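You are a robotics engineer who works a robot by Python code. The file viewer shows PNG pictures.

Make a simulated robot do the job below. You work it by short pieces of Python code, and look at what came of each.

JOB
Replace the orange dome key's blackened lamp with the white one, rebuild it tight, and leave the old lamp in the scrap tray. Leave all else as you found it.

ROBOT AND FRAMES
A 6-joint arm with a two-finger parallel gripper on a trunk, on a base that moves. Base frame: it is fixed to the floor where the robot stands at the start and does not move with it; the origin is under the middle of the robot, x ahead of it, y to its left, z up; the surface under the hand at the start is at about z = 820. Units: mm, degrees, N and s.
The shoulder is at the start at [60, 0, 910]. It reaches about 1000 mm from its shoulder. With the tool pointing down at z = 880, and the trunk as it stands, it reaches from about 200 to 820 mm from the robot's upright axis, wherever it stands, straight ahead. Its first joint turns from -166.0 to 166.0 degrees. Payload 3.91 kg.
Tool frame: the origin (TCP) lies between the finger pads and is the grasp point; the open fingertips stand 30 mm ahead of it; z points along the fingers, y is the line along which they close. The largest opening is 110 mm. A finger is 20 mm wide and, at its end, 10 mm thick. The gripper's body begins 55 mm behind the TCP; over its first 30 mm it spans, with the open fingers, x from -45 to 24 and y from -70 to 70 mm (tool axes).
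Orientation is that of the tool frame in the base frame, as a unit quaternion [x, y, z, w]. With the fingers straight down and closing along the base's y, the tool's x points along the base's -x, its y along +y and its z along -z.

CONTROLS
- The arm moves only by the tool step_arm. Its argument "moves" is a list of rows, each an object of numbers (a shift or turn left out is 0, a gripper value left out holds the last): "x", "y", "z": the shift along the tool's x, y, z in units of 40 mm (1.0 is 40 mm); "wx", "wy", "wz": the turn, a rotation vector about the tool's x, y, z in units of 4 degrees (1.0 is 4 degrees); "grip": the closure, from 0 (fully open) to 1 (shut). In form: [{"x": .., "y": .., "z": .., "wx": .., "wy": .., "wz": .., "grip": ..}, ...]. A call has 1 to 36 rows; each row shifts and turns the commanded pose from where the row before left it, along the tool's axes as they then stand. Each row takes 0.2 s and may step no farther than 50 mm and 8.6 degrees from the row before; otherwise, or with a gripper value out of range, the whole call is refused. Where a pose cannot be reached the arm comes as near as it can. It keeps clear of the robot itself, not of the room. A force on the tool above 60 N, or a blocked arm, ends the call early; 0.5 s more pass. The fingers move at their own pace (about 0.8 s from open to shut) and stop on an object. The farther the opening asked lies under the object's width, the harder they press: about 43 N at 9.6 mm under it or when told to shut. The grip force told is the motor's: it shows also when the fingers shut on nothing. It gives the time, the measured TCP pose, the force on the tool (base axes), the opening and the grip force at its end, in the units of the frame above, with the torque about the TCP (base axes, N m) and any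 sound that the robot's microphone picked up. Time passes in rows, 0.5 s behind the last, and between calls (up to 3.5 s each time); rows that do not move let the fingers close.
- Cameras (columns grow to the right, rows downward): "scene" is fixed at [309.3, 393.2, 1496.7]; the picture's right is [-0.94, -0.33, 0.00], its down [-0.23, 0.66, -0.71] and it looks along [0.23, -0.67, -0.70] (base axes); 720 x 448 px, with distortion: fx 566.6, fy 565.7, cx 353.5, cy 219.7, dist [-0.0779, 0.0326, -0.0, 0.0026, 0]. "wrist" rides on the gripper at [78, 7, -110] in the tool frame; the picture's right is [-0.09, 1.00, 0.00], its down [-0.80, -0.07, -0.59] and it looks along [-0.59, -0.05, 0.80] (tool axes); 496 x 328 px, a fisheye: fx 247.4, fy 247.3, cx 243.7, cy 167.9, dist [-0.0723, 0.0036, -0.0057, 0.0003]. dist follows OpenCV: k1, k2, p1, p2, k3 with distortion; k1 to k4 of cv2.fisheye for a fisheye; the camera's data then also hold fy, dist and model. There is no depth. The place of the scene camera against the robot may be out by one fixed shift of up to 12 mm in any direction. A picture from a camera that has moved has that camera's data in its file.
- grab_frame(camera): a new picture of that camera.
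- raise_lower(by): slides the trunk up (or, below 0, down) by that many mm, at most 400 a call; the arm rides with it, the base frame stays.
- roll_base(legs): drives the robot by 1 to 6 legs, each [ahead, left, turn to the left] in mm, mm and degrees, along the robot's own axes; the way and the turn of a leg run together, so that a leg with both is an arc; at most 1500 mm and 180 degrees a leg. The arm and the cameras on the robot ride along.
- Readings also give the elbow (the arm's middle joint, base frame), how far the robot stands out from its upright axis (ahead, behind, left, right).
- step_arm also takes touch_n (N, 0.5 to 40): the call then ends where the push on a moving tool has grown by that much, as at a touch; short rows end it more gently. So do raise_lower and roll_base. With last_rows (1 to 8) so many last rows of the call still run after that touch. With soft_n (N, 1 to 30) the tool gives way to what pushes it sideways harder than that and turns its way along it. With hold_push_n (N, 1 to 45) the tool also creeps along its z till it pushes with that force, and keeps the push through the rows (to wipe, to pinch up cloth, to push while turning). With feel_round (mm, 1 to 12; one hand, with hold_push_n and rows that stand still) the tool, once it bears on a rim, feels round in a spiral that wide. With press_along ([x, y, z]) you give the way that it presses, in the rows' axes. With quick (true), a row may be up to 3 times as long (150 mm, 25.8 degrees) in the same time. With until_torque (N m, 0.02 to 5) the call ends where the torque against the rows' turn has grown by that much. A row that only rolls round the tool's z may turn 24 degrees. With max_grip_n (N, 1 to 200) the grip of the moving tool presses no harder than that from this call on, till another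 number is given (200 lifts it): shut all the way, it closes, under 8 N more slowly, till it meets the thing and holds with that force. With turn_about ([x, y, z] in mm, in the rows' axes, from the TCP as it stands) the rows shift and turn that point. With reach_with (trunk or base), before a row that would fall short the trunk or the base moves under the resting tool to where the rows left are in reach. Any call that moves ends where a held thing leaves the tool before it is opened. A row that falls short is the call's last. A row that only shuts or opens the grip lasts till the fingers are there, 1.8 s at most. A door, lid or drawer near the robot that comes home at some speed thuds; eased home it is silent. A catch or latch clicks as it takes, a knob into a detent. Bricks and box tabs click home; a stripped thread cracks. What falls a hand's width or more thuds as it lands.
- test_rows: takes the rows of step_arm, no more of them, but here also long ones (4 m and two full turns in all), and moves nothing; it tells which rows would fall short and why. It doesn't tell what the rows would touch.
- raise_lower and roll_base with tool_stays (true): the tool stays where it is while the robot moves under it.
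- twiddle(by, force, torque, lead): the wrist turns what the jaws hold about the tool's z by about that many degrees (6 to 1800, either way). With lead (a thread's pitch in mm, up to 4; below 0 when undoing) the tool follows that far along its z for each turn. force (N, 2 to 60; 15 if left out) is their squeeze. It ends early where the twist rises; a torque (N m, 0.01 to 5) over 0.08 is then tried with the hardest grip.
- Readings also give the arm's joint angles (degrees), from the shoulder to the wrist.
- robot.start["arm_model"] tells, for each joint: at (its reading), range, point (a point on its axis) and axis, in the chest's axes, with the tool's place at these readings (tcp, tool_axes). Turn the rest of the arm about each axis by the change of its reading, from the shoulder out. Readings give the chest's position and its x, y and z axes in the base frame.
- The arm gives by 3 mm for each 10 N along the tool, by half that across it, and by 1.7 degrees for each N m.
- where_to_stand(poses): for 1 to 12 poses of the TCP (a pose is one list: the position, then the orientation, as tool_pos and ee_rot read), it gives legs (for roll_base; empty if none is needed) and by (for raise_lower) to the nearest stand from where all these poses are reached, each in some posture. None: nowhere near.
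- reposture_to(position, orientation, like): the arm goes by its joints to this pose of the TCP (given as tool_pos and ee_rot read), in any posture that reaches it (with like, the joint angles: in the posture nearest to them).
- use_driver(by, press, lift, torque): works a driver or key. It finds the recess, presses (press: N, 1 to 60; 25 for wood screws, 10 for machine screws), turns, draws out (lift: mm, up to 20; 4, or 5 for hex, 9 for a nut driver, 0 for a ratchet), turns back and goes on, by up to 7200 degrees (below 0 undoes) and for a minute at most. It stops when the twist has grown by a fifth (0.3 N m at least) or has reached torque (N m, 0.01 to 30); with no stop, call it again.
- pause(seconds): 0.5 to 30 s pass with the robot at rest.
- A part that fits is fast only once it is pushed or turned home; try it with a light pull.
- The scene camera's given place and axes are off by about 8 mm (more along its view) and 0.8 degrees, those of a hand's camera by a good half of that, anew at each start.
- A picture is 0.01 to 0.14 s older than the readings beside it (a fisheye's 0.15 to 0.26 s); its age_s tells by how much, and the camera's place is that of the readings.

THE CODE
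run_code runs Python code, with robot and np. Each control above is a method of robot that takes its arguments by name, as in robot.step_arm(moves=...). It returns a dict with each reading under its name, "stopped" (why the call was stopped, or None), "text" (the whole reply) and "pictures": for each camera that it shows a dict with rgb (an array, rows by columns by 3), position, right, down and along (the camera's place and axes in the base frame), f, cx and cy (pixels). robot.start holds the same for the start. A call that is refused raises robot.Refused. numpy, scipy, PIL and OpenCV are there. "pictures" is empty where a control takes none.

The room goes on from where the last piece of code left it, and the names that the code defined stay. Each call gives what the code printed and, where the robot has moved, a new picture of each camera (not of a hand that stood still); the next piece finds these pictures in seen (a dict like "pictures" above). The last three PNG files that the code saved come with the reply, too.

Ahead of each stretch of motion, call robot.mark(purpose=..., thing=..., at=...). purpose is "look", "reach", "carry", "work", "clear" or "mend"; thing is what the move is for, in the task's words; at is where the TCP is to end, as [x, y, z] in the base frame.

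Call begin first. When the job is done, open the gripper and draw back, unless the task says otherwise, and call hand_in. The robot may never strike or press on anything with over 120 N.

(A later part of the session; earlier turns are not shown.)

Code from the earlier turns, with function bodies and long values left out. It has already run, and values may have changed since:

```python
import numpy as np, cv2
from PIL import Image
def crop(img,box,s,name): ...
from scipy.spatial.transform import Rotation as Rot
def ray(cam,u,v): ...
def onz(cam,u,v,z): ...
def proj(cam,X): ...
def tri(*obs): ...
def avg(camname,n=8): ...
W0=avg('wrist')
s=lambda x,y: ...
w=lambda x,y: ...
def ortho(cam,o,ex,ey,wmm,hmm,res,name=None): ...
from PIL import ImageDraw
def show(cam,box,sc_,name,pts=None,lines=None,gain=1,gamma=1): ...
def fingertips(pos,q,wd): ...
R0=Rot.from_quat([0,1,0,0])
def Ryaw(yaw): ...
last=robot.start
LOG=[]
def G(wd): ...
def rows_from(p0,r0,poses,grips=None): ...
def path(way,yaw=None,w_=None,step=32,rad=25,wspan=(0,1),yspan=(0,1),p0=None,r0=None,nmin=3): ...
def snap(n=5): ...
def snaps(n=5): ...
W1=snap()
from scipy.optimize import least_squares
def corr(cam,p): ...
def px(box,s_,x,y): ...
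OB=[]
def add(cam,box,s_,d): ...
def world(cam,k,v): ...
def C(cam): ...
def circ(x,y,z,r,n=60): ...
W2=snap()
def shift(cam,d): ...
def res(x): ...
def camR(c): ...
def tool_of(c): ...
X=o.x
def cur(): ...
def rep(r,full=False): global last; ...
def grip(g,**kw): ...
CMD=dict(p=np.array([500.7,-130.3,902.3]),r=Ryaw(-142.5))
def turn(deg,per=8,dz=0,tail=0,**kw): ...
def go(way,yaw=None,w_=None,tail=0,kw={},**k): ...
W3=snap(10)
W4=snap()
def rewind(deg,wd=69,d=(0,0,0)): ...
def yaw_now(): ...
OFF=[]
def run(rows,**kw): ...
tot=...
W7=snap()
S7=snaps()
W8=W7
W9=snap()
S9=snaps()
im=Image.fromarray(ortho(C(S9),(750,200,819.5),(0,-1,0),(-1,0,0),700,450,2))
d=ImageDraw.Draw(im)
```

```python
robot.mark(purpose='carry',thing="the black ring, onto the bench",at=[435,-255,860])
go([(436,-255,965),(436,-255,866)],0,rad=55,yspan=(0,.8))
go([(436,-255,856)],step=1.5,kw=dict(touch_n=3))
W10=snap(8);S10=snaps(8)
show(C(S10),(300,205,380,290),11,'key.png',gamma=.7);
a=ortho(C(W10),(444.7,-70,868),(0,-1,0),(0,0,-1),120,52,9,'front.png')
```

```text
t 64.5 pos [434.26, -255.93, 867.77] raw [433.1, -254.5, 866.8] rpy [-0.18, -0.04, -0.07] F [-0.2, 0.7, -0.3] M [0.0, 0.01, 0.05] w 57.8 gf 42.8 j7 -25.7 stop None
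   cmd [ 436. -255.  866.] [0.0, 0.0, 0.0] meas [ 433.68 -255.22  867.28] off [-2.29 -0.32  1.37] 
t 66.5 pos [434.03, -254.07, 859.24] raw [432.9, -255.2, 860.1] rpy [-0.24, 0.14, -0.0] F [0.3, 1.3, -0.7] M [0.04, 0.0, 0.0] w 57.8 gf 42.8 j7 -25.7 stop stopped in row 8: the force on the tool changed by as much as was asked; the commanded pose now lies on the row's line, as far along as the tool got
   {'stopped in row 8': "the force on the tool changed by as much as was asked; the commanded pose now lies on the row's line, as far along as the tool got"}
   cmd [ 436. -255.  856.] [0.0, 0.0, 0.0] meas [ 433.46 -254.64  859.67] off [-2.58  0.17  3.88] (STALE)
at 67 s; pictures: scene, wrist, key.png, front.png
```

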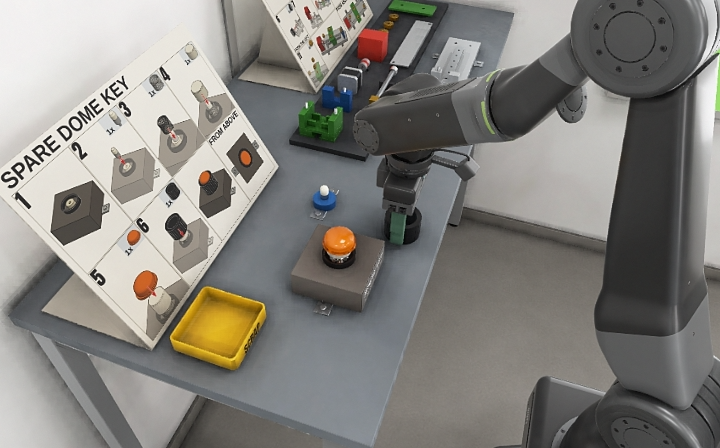

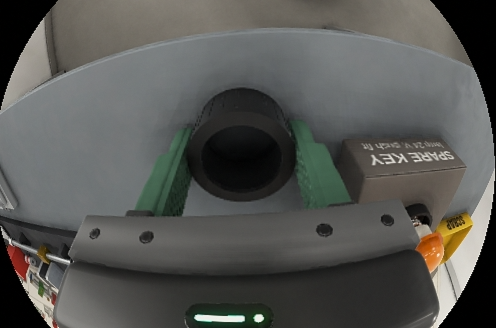

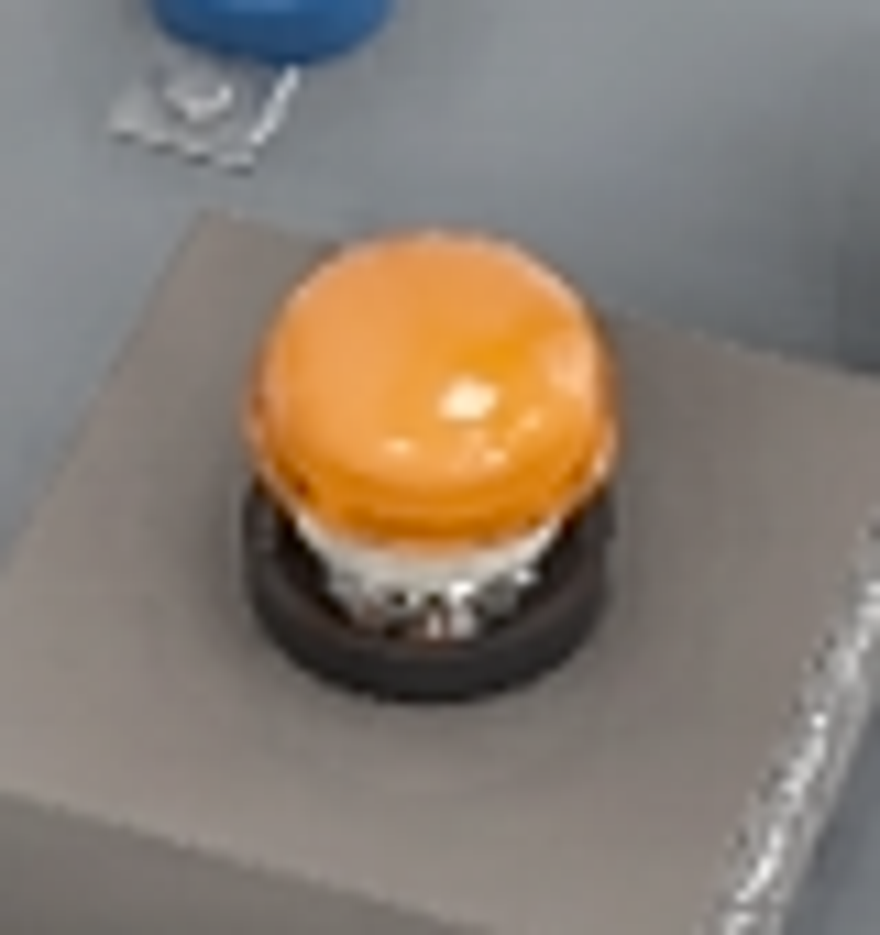

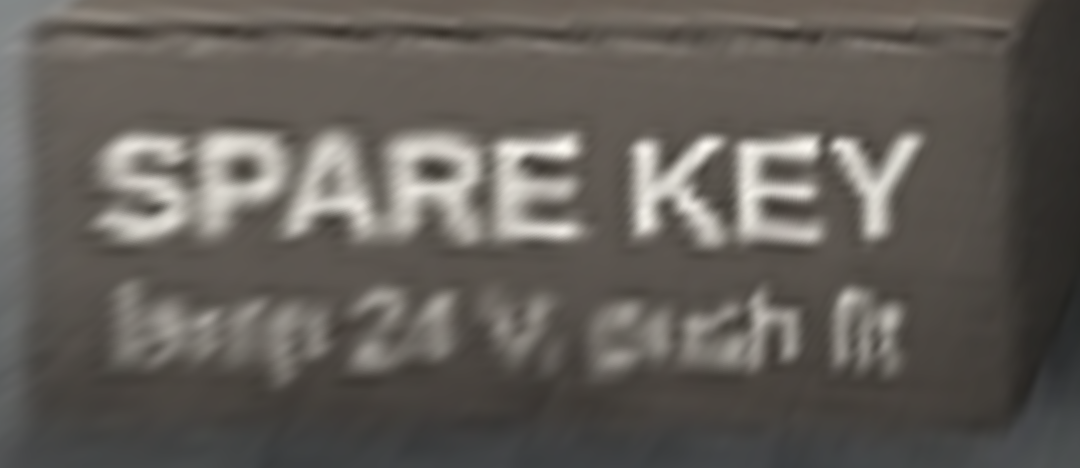

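```python
RING_PARK=dict(m=last['m'].copy(),cmd=np.array([436,-255,858.4]),yaw=0,W=W10)
CMD['p']=np.array([436,-255,858.4])
KX,KY=499.2,-129.6
L=[circ(KX,KY,863,24),circ(KX,KY,871,24),circ(KX,KY,892,24),circ(KX,KY,895,24),circ(KX,KY,902,21.5),circ(KX,KY,880,17)]
a=show(C(S10),(312,218,368,276),14,None,gamma=.7);b=show(C(S10),(312,218,368,276),14,None,gamma=.7,lines=L)
im=Image.new('RGB',(a.width*2,a.height));im.paste(a,(0,0));im.paste(b,(a.width,0));im.save('key.png')
a=show(C(W10),(395,195,460,280),11,None,gamma=.7);b=show(C(W10),(395,195,460,280),11,None,gamma=.7,lines=L)
im=Image.new('RGB',(a.width*2,a.height));im.paste(a,(0,0));im.paste(b,(a.width,0));im.save('wr.png')
```

```text
at 67 s; pictures: key.png, wr.png
```

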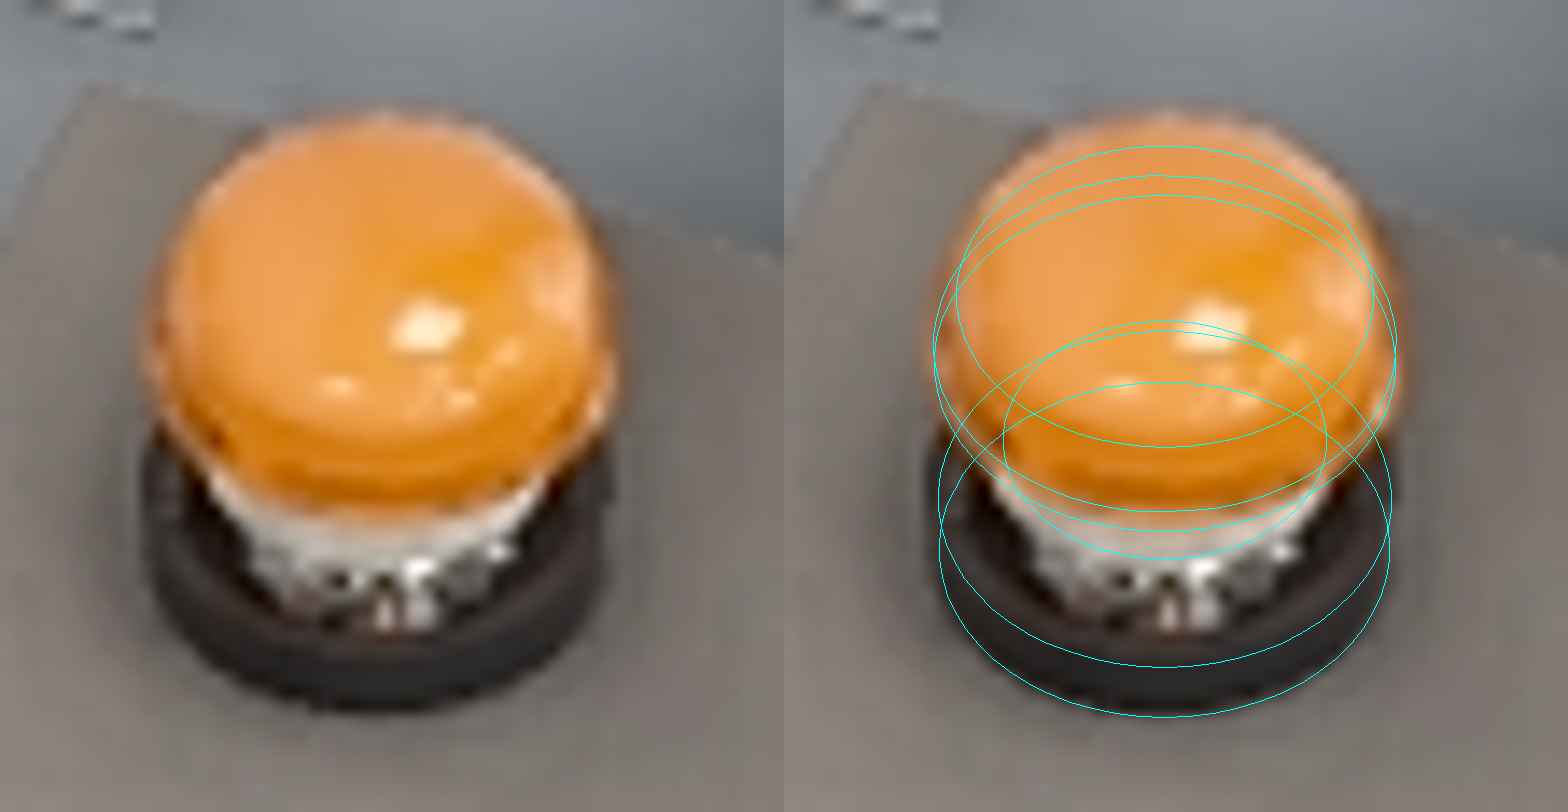

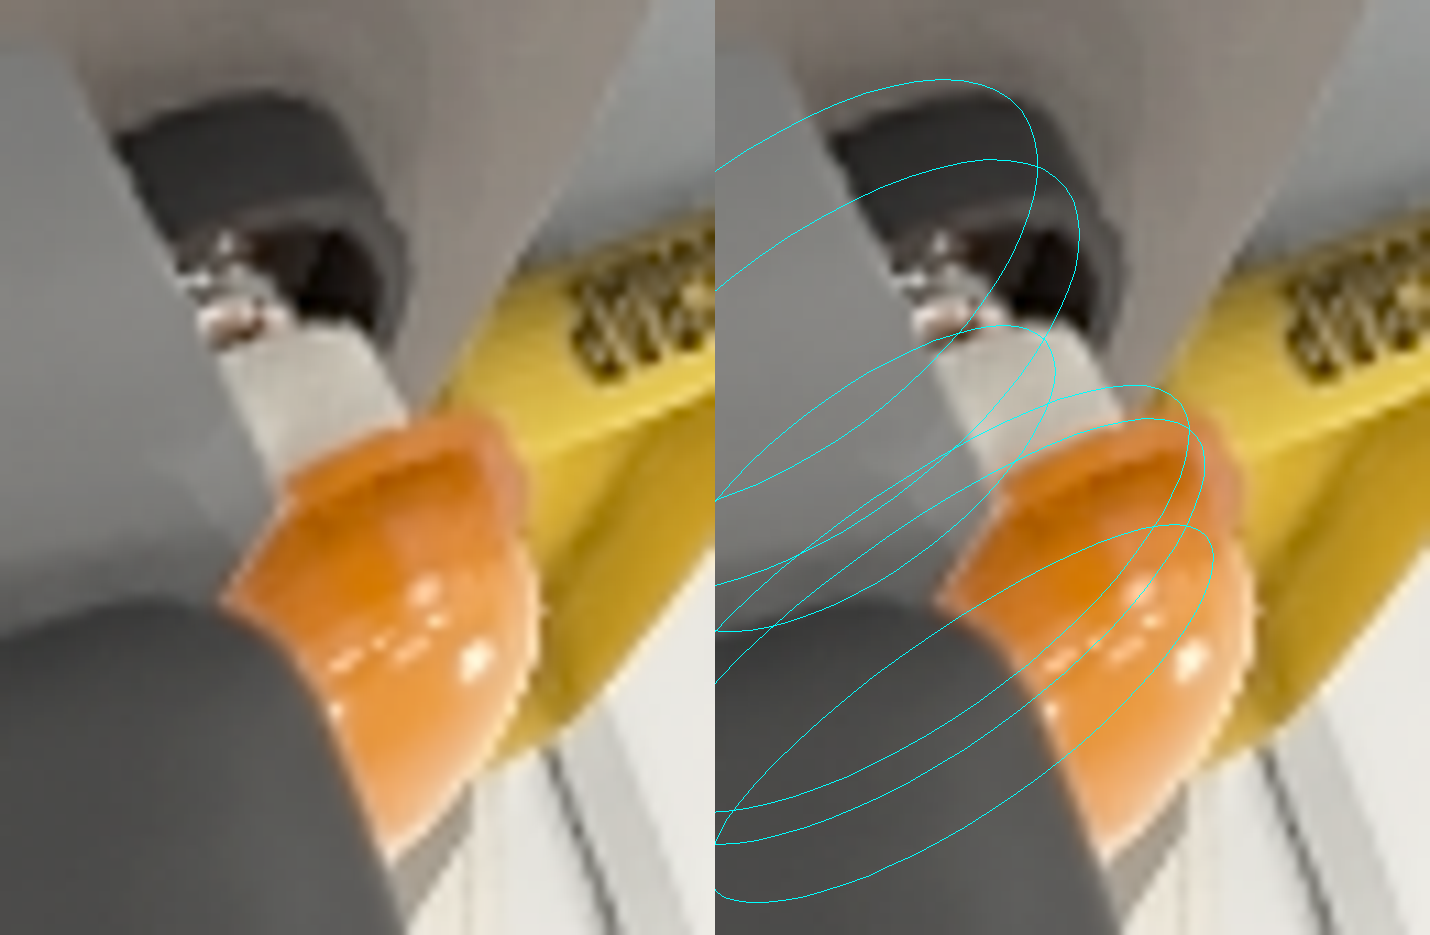

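```python
show(W10,(325,125,485,225),8,'a.png',gamma=.7)
show(W8,(125,5,360,160),6,'b.png',gamma=.7)
show(S10,(298,176,348,226),16,'c.png',gamma=.8);
```

```text
at 67 s; pictures: a.png, b.png, c.png
```

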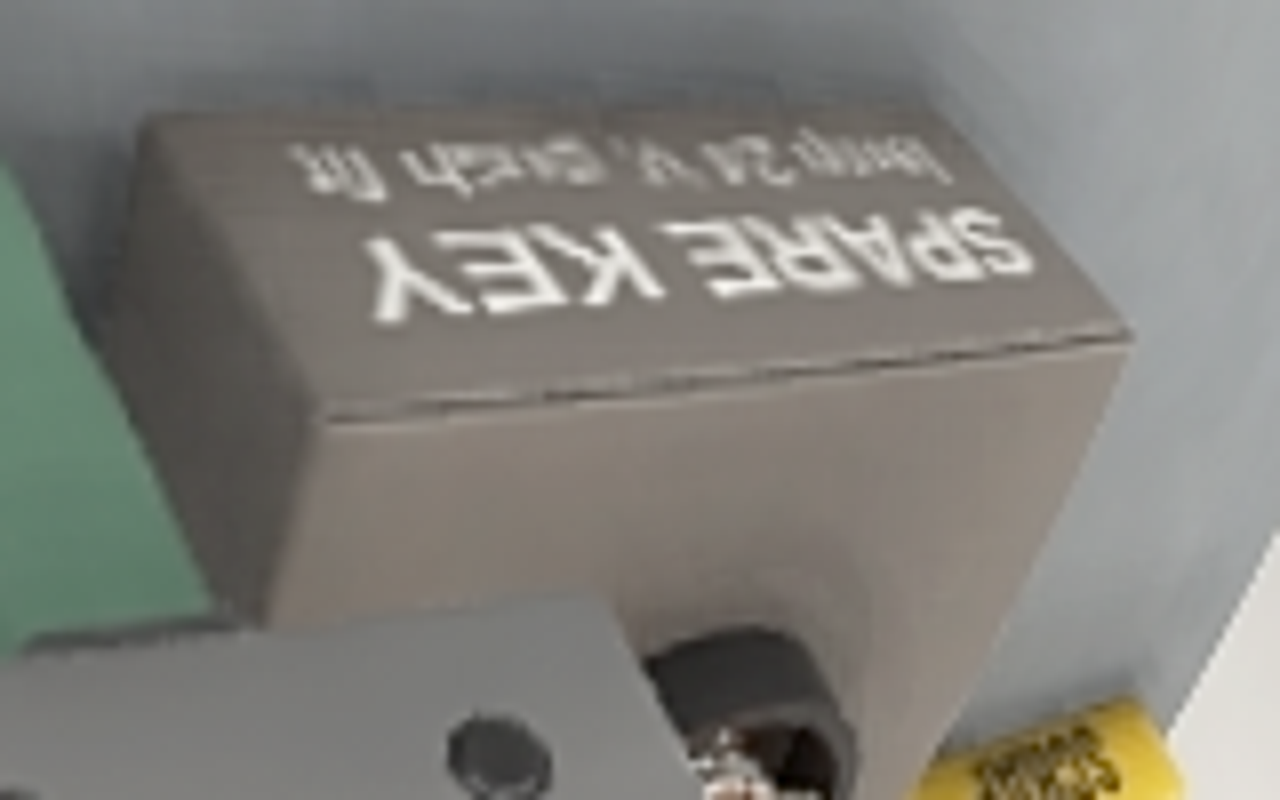

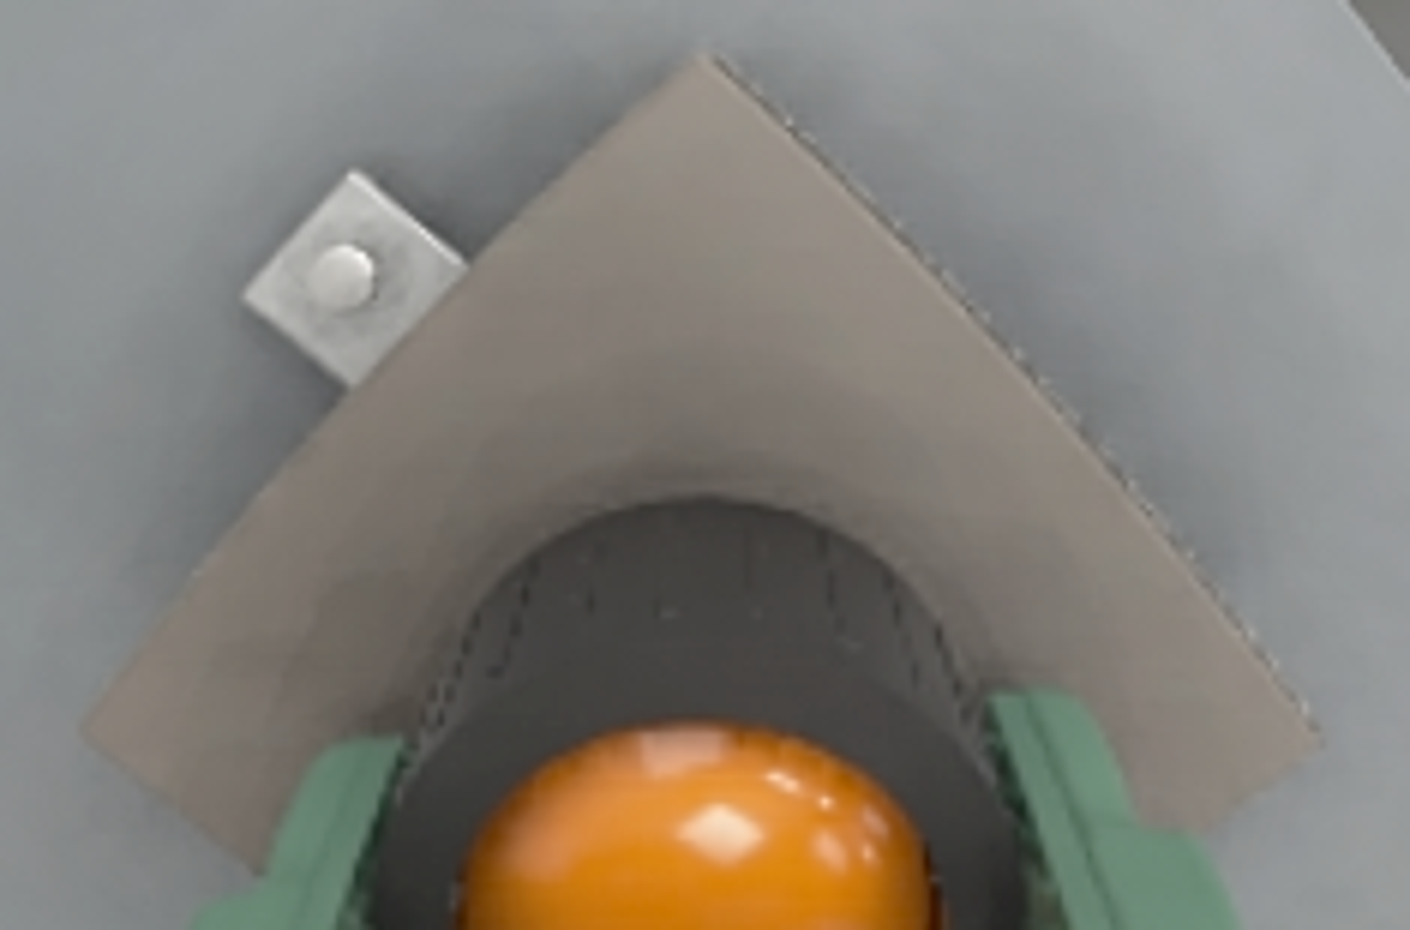

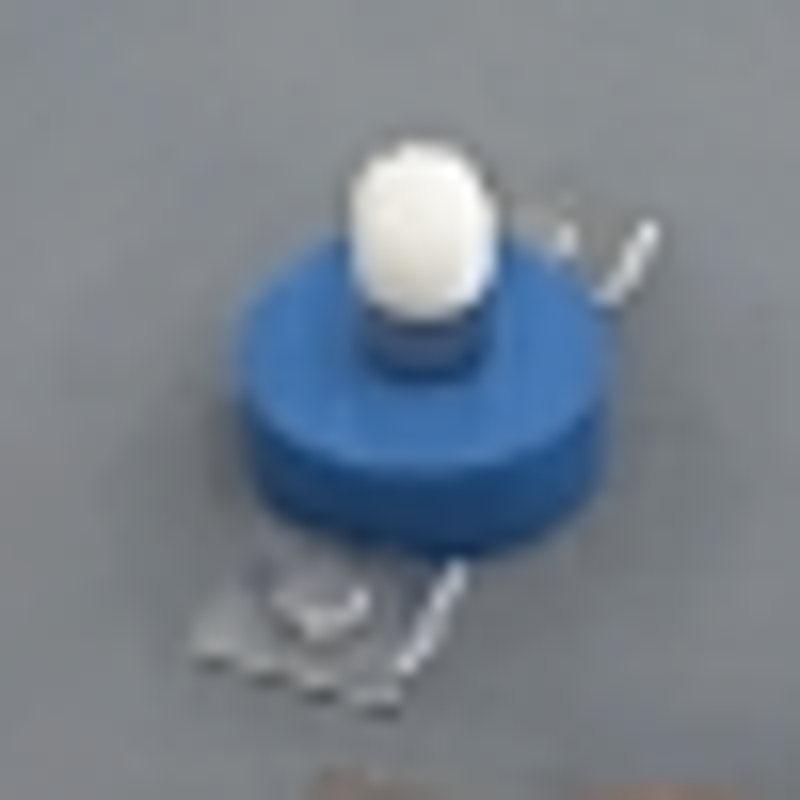

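```python
show(W9,(150,5,340,135),7,'a.png',gamma=.7)
show(W3,(90,25,345,220),5,'b.png',gamma=.7)
show(W4,(125,5,360,165),6,'c.png',gamma=.7);
```

```text
at 67 s; pictures: a.png, b.png, c.png
```

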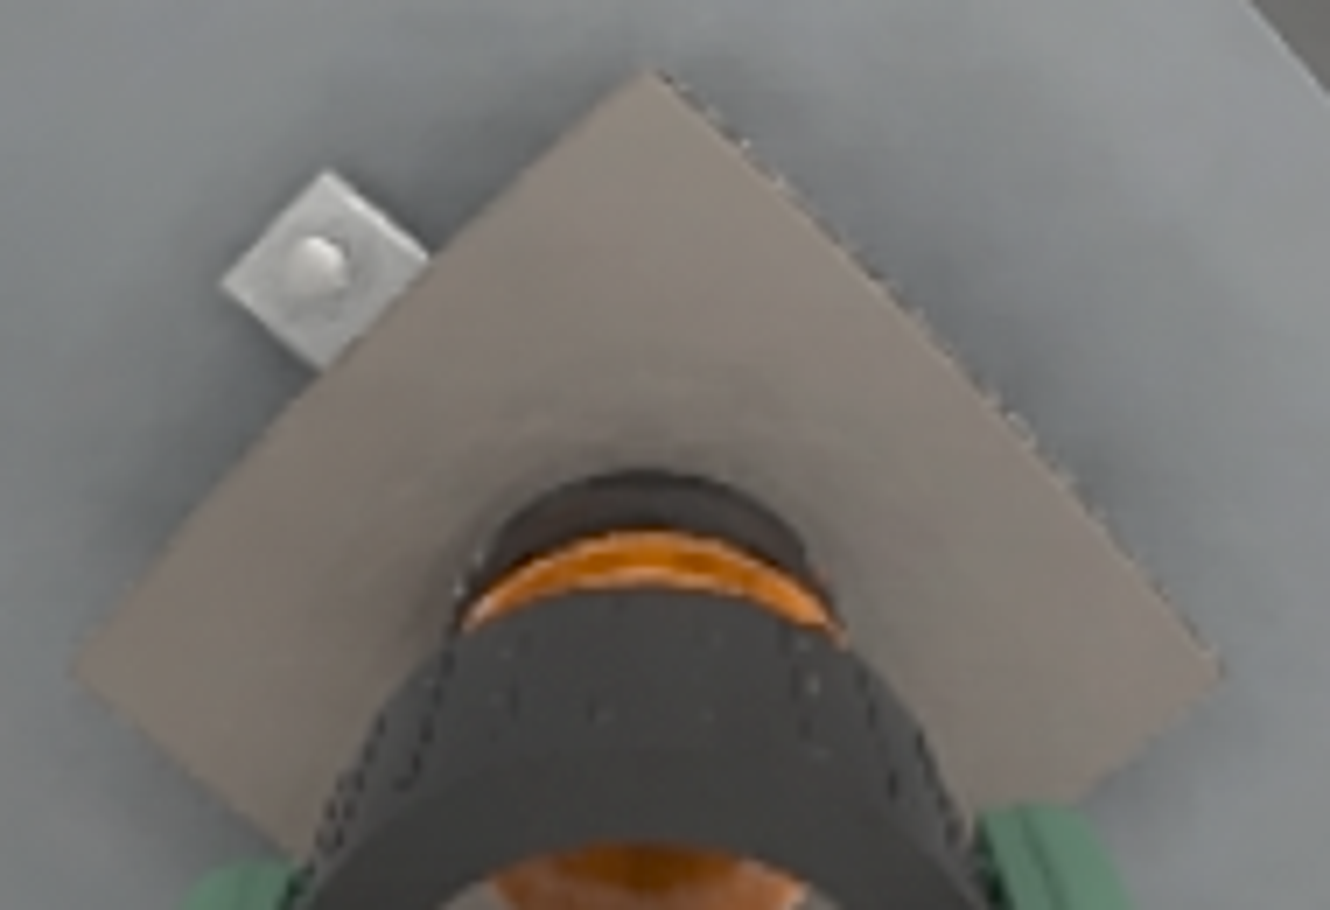

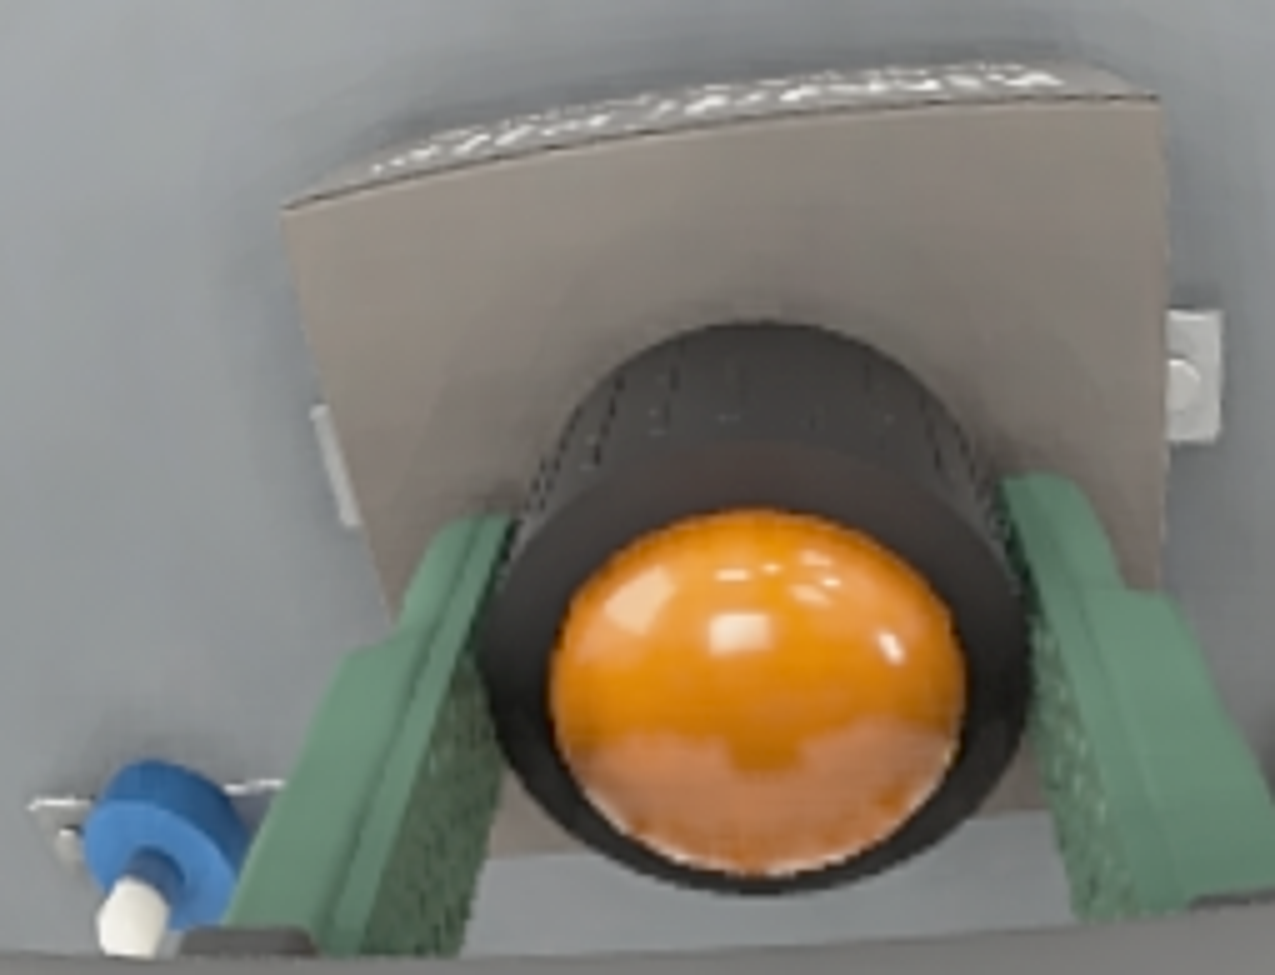

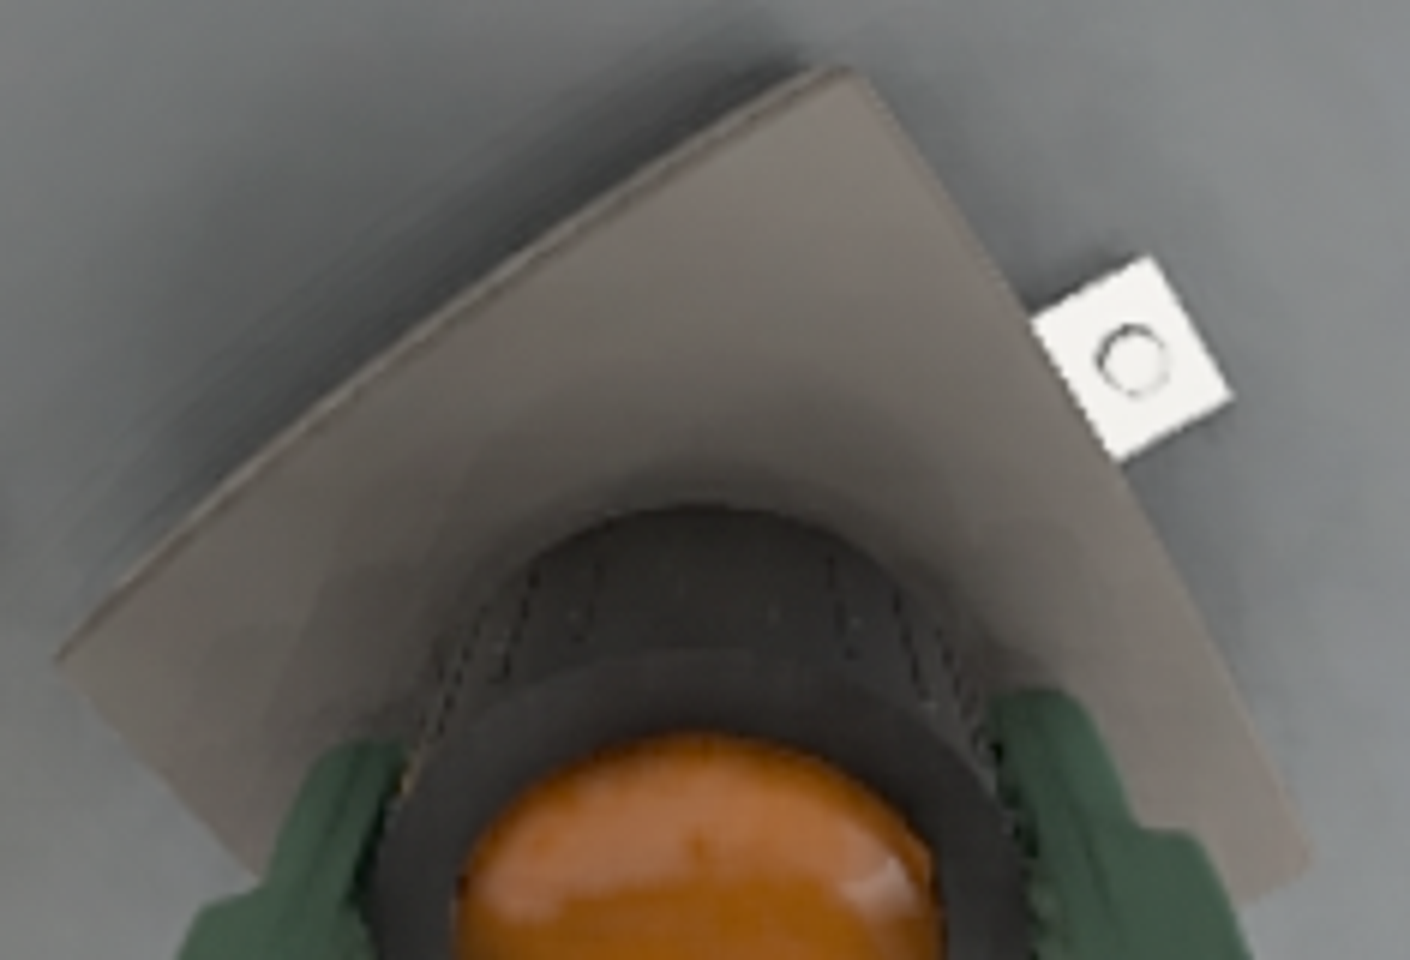

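```python
add(W10,(325,125),8,{'b--':(320,421),'b-+':(1134,338),'t--':(148,112),'t-+':(930,100)})
add(W8,(125,5),6,{'b--':(706,50),'b+-':(76,732),'b-+':(1322,742),'scr2':(342,276)})
add(W9,(150,5),7,{'b--':(652,66),'b+-':(68,668),'b-+':(1226,670),'scr2':(318,266)})
add(W3,(90,25),5,{'b--':(280,210),'b-+':(1160,97)})
add(W4,(125,5),6,{'b+-':(852,66),'b++':(53,662),'b--':(1316,868),'scr2':(1133,361)})
add(W8,(35,35),9,{'hs':(546,484),'hs2':(222,196)});add(W9,(65,25),10,{'hs':(548,483),'hs2':(215,213)})
add(W0,(110,25),7,{'hs2':(157,775)})
VIEWS=[W0,W1,W2,W3,W4,W8,W9,W10]
raw={0:[479.3,-102.1,1067.9],1:[491.1,-119.4,998.7],2:[499.0,-130.6,903.2]}
for i,c in enumerate(VIEWS):
    if i in raw: c['raw']=np.array(raw[i])
    else: c['raw']=np.array([l['raw_pos'] for l in LOG if 'raw_pos' in l and np.allclose(l['tool_pos'],c['tp'])][0])
names=['cx','cy','a','zb','yaw','zt','sx','sy','hx','hy','fw','fz','fo','s2x','s2y','h2x','h2y','hz']
_w=world
def world(cam,k,v):
    if k=='scr2': return np.array([v['s2x'],v['s2y'],v['zt']+v['hz']])
    if k=='hs2': return np.array([v['h2x'],v['h2y'],v['zt']+v['hz']])
    if k=='scr': return np.array([v['sx'],v['sy'],v['zt']+v['hz']])
    if k=='hs': return np.array([v['hx'],v['hy'],v['zt']+v['hz']])
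    return _w(cam,k,v)
NV=12+len(names)
def shift6(cam,d):
    c=dict(cam);R=Rot.from_rotvec(np.radians(d[3:]))
    c['position']=cam['tp']+R.apply(np.array(cam['position'])-cam['tp'])+d[:3];c['tp']=cam['tp']+d[:3];c['q']=(R*Rot.from_quat(cam['q'])).as_quat()
    for k in('right','down','along'): c[k]=R.apply(cam[k])
    return c
def res(x):
    v=dict(zip(names,x[12:NV]));r=[];D=x[NV:].reshape(-1,6)
    CC={id(c):corr(shift6(c,D[i]),x[:6]) for i,c in enumerate(VIEWS)}
    for cam,k,p in OB:
        c=CC.get(id(cam)) or corr(cam,x[6:12])
        r+=list((proj(c,world(c,k,v))[0]-p)/(.4 if k[0] not in 'ot' else .9))
    r+=list(x[:3]/3)+list(x[3:6]/.35)+list(x[6:9]/8)+list(x[9:12]/.5)+[(v['zt']-820)/2,(v['fw']-10)/.7,(v['fz']-30)/.7,v['fo']/3,(v['hz']-3)/2]
    for i,c in enumerate(VIEWS): r+=list((D[i,:3]-(c['raw']-c['tp'])/2)/.42)+list(D[i,3:]/.06)
    return np.array(r)
o=least_squares(res,np.r_[X[:25],500,-197,579,-308,3,np.zeros(6*len(VIEWS))]);X2=o.x;sd=np.sqrt(np.diag(np.linalg.inv(o.jac.T@o.jac)))
print(X2[:6].round(2),sd[:6].round(2),X2[6:12].round(2));print({n:(round(float(a),1),round(float(b),1)) for n,a,b in zip(names,X2[12:],sd[12:])});print(X2[NV:].reshape(-1,6).round(2));print(o.cost,res(X2).round(1))
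PW=X2[:6].copy();PS=X2[6:12].copy();V=dict(zip(names,X2[12:]))
for i,c in enumerate(VIEWS): c['D']=X2[NV:].reshape(-1,6)[i]
def C(cam):
    if cam['model']!='fisheye': return corr(cam,PS)
    return corr(shift6(cam,cam['D']) if 'D' in cam else cam,PW)
KX,KY=V['cx'],V['cy'];zb=V['zb']
L=[circ(KX,KY,zb,24.3),circ(KX,KY,zb+10,24.3),circ(KX,KY,zb+30,24.5),circ(KX,KY,zb+33,24.5),circ(KX,KY,zb+40,22),circ(KX,KY,zb+17,17.5)]
a=show(C(S10),(312,218,368,276),14,None,gamma=.7,lines=L);b=show(C(W10),(395,195,460,280),11,None,gamma=.7,lines=L)
im=Image.new('RGB',(a.width+b.width,b.height));im.paste(a,(0,0));im.paste(b,(a.width,0));im.save('wr.png')
```

```text
[ 1.32 -1.26  5.5  -0.24  0.09 -0.27] [0.31 0.5  0.75 0.12 0.1  0.07] [-2.58  8.82  1.76  0.09  1.08 -0.66]
{'cx': (498.9, 0.2), 'cy': (-129.9, 0.2), 'a': (54.2, 0.1), 'zb': (864.0, 0.7), 'yaw': (-0.2, 0.1), 'zt': (820.2, 0.9), 'sx': (499.5, 0.3), 'sy': (-63.2, 0.4), 'hx': (578.5, 0.4), 'hy': (-244.5, 0.5), 'fw': (9.7, 0.1), 'fz': (29.7, 0.6), 'fo': (1.0, 0.2), 's2x': (498.7, 0.3), 's2y': (-196.8, 0.3), 'h2x': (577.8, 0.6), 'h2y': (-306.2, 0.7), 'hz': (3.0, 0.8)}
[[-0.15 -0.21 -0.14 -0.03 -0.    0.02]
 [ 0.15  0.23 -0.05 -0.02  0.01  0.02]
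 [-0.23 -0.77  1.19 -0.01  0.01  0.05]
 [-0.02  1.38  0.45  0.05 -0.   -0.21]
 [-0.73 -0.1   1.46 -0.   -0.    0.05]
 [-0.33  0.97 -0.17  0.01  0.    0.06]
 [-0.36 -0.93  0.45  0.01  0.01 -0.01]
 [-0.45 -0.76  0.3  -0.02 -0.    0.  ]]
112.9002654784165 [ 0.  -0.1  0.7 -0.9 -0.2 -0.3 -0.5  0.5 -0.6  1.1  1.  -1.2 -0.1  0.9
  0.6  0.1 -0.9 -2.1 -0.2  0.1 -1.2 -1.   0.5 -1.5  0.   1.3  0.9  0.9
 -1.2 -0.9 -1.1  0.   0.2  0.1  1.1  0.5  0.1 -0.3 -0.8 -0.8 -0.2  0.8
  0.5 -1.4 -0.4 -0.9 -0.6 -0.2 -0.5 -0.1  0.4  1.2  0.6 -0.7 -1.8  0.5
 -0.1 -0.   0.3 -0.4  1.1  0.2 -0.1  0.3  0.5 -0.1 -1.   0.3  0.6 -0.5
  1.   0.6  0.4  0.9  0.  -0.3  0.7  0.2  0.6  0.7 -0.8  0.5 -0.6  0.3
  0.2  0.2 -0.4 -0.8 -0.9  0.5 -0.   0.9 -1.7  0.6  1.6  0.6  0.8 -1.2
  0.9  0.2 -1.6 -0.8  0.1  0.8  0.4  0.9 -0.6  0.1 -0.9 -7.   0.8  7.2
 -1.1  1.1 -0.   0.3  1.4 -1.2  0.4 -0.3  0.1 -0.  -0.1  0.1  0.4 -0.5
  1.1 -1.3  0.3  2.2  0.4 -0.4  1.8 -0.7  0.3 -0.8 -0.3  1.1  0.2  0.2
  2.2 -1.3  0.1 -0.4 -0.5  0.3  0.  -0.5 -0.5 -0.1 -0.4 -0.1  0.3 -0.6
 -0.9  0.1 -0.4  0.2  0.4 -0.2 -0.9  1.1 -0.1  0.1  0.9  0.8  3.   0.2
  0.9 -0.1 -3.4 -0.  -0.1 -0.2 -0.  -0.   0.8  0.   1.1 -1.   0.2  0.
  1.1  0.4 -0.9 -0.1  0.1  0.2 -0.2  0.3 -0.5 -0.3 -0.3 -0.1  0. ]
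at 67 s; pictures: wr.png
```

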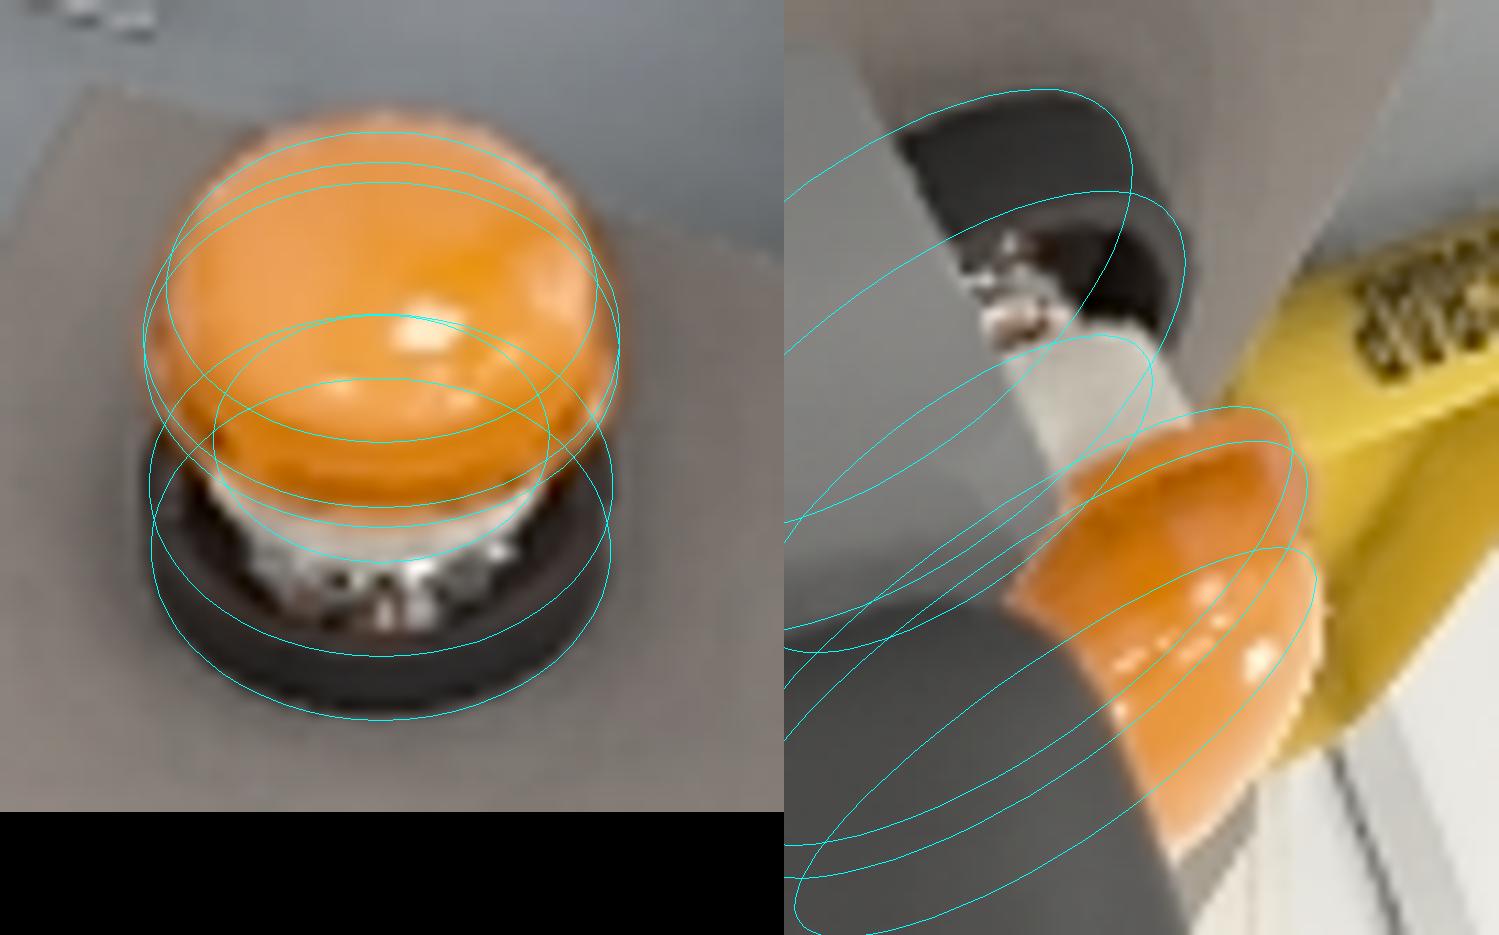

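```python
OB=[o_ for o_ in OB if o_[0] is not W3]
o=least_squares(res,X2);X2=o.x
PW=X2[:6].copy();PS=X2[6:12].copy();V=dict(zip(names,X2[12:]));print(PW.round(2),{n:round(float(a),1) for n,a in V.items()},o.cost)
for i,c in enumerate(VIEWS): c['D']=X2[NV:].reshape(-1,6)[i]
KX,KY=V['cx'],V['cy'];zb=V['zb']
def grip(g,**kw): return run([{'grip':float(g)}],**kw)
_snap=snap
def snap(n=5):
    c=_snap(n);c['raw']=np.array(last['raw_pos']);c['D']=np.r_[(c['raw']-c['tp'])/2,0,0,0];c['cmd']=CMD['p'].copy();return c
robot.mark(purpose='clear',thing="the black ring",at=[436,-255,940])
grip(G(68))
robot.mark(purpose='reach',thing="the orange dome",at=[499,-130,923])
go([(436,-255,957),(500.6,-130.2,957),(500.6,-130.2,931)],0,rad=35,tail=1)
W11=snap();S11=snaps()
L=[circ(KX,KY,zb,24.3),circ(KX,KY,zb+30,24.5),circ(KX,KY,zb+33,24.5)]
show(C(W11),(160,60,330,200),7,'wr.png',gamma=.7,lines=L);show(C(S11),(300,190,380,290),9,'key.png',gamma=.7);
```

```text
[ 1.18 -1.46  5.2  -0.32  0.13 -0.28] {'cx': 499.0, 'cy': -129.7, 'a': 54.3, 'zb': 863.9, 'yaw': -0.4, 'zt': 820.2, 'sx': 499.7, 'sy': -62.9, 'hx': 578.7, 'hy': -244.3, 'fw': 9.7, 'fz': 29.7, 'fo': 1.1, 's2x': 498.8, 's2y': -196.6, 'h2x': 577.9, 'h2y': -306.0, 'hz': 3.1} 43.00119814858725
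t 67.3 pos [434.74, -256.93, 859.45] raw [434.2, -255.7, 860.3] rpy [-0.27, 0.13, -0.01] F [-0.2, 0.1, 0.6] M [0.03, 0.0, 0.02] w 67.8 gf 0.1 j7 -25.8 stop None
   {'mean force': [-0.17, 0.07, -0.38]}
   cmd [ 436.  -255.   858.4] [0.0, 0.0, 0.0] meas [ 434.47 -256.32  859.88] off [-1.5  -1.33  1.59] 
t 70.0 pos [498.1, -130.5, 932.02] raw [498.4, -130.8, 931.7] rpy [-0.24, 0.15, -0.03] F [-0.5, 1.3, -0.6] M [0.03, -0.01, 0.01] w 67.8 gf 0.0 j7 -8.3 stop None
   cmd [ 500.6 -130.2  931. ] [0.0, 0.0, 0.0] meas [ 498.25 -130.65  931.86] off [-2.28 -0.65  1.04]
at 70 s; pictures: scene, wrist, wr.png, key.png
```

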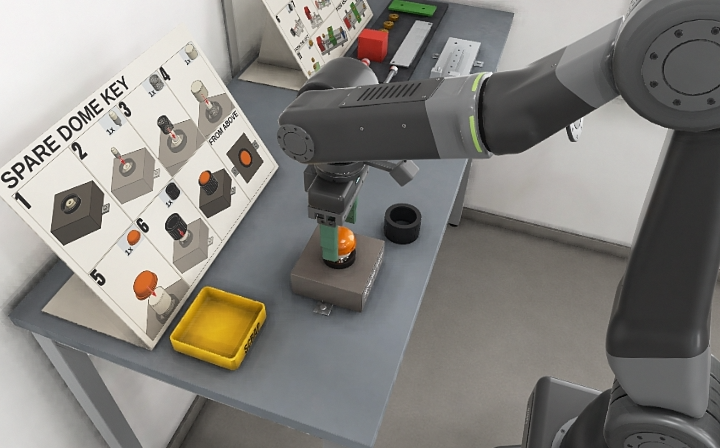

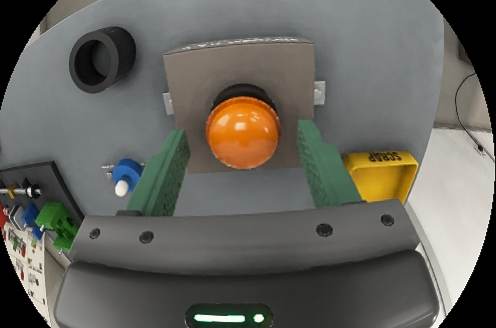

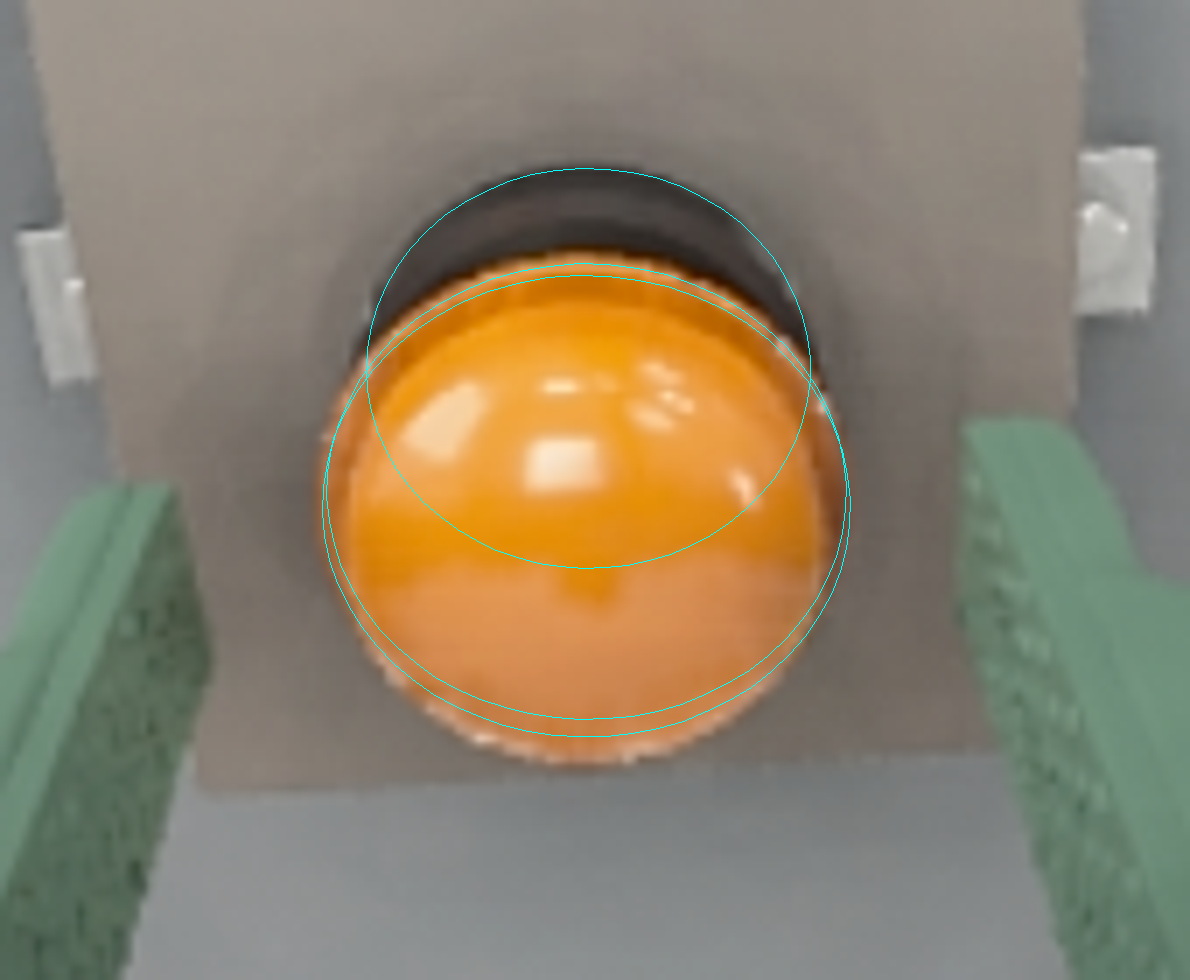

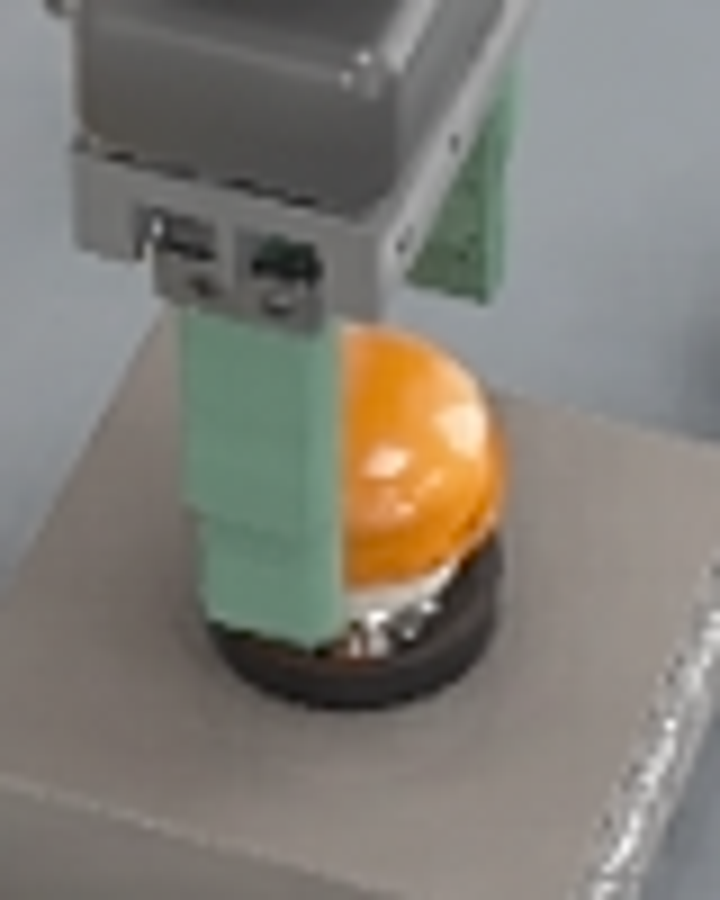

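```python
CMD['p']=CMD['p']+[-2.2,-.7,1.1];CMD['r']=Rot.from_euler('xyz',[-.24,.12,0],degrees=True)*R0
go([(498.7,-129.8,922.5)],0,58,step=6)
grip(1,max_grip_n=14)
W12=snap();S12=snaps()
show(C(W12),(160,60,330,200),7,'wr.png',gamma=.7);show(C(S12),(300,190,380,290),9,'key.png',gamma=.7);
```

```text
t 70.9 pos [498.92, -128.9, 922.07] raw [498.3, -128.0, 923.7] rpy [-0.04, -0.12, -0.02] F [-0.8, 0.2, 0.4] M [-0.02, 0.01, 0.01] w 58.4 gf 0.1 j7 -8.2 stop None
   cmd [ 498.7 -129.8  922.5] [0.0, 0.0, 0.0] meas [ 498.61 -128.45  922.88] off [0.03 1.32 0.26] 
t 72.6 pos [498.1, -129.01, 921.4] raw [498.1, -128.1, 923.2] rpy [-0.03, 0.0, 0.03] F [-0.2, -0.8, -0.3] M [0.0, 0.02, -0.01] w 48.3 gf 12.1 j7 -8.2 stop None
   {'mean force': [-0.13, -0.02, 0.07]}
   cmd [ 498.7 -129.8  922.5] [0.0, 0.0, 0.0] meas [ 498.1  -128.56  922.3 ] off [-0.58  1.25 -0.22]
at 73 s; pictures: scene, wrist, wr.png, key.png
```

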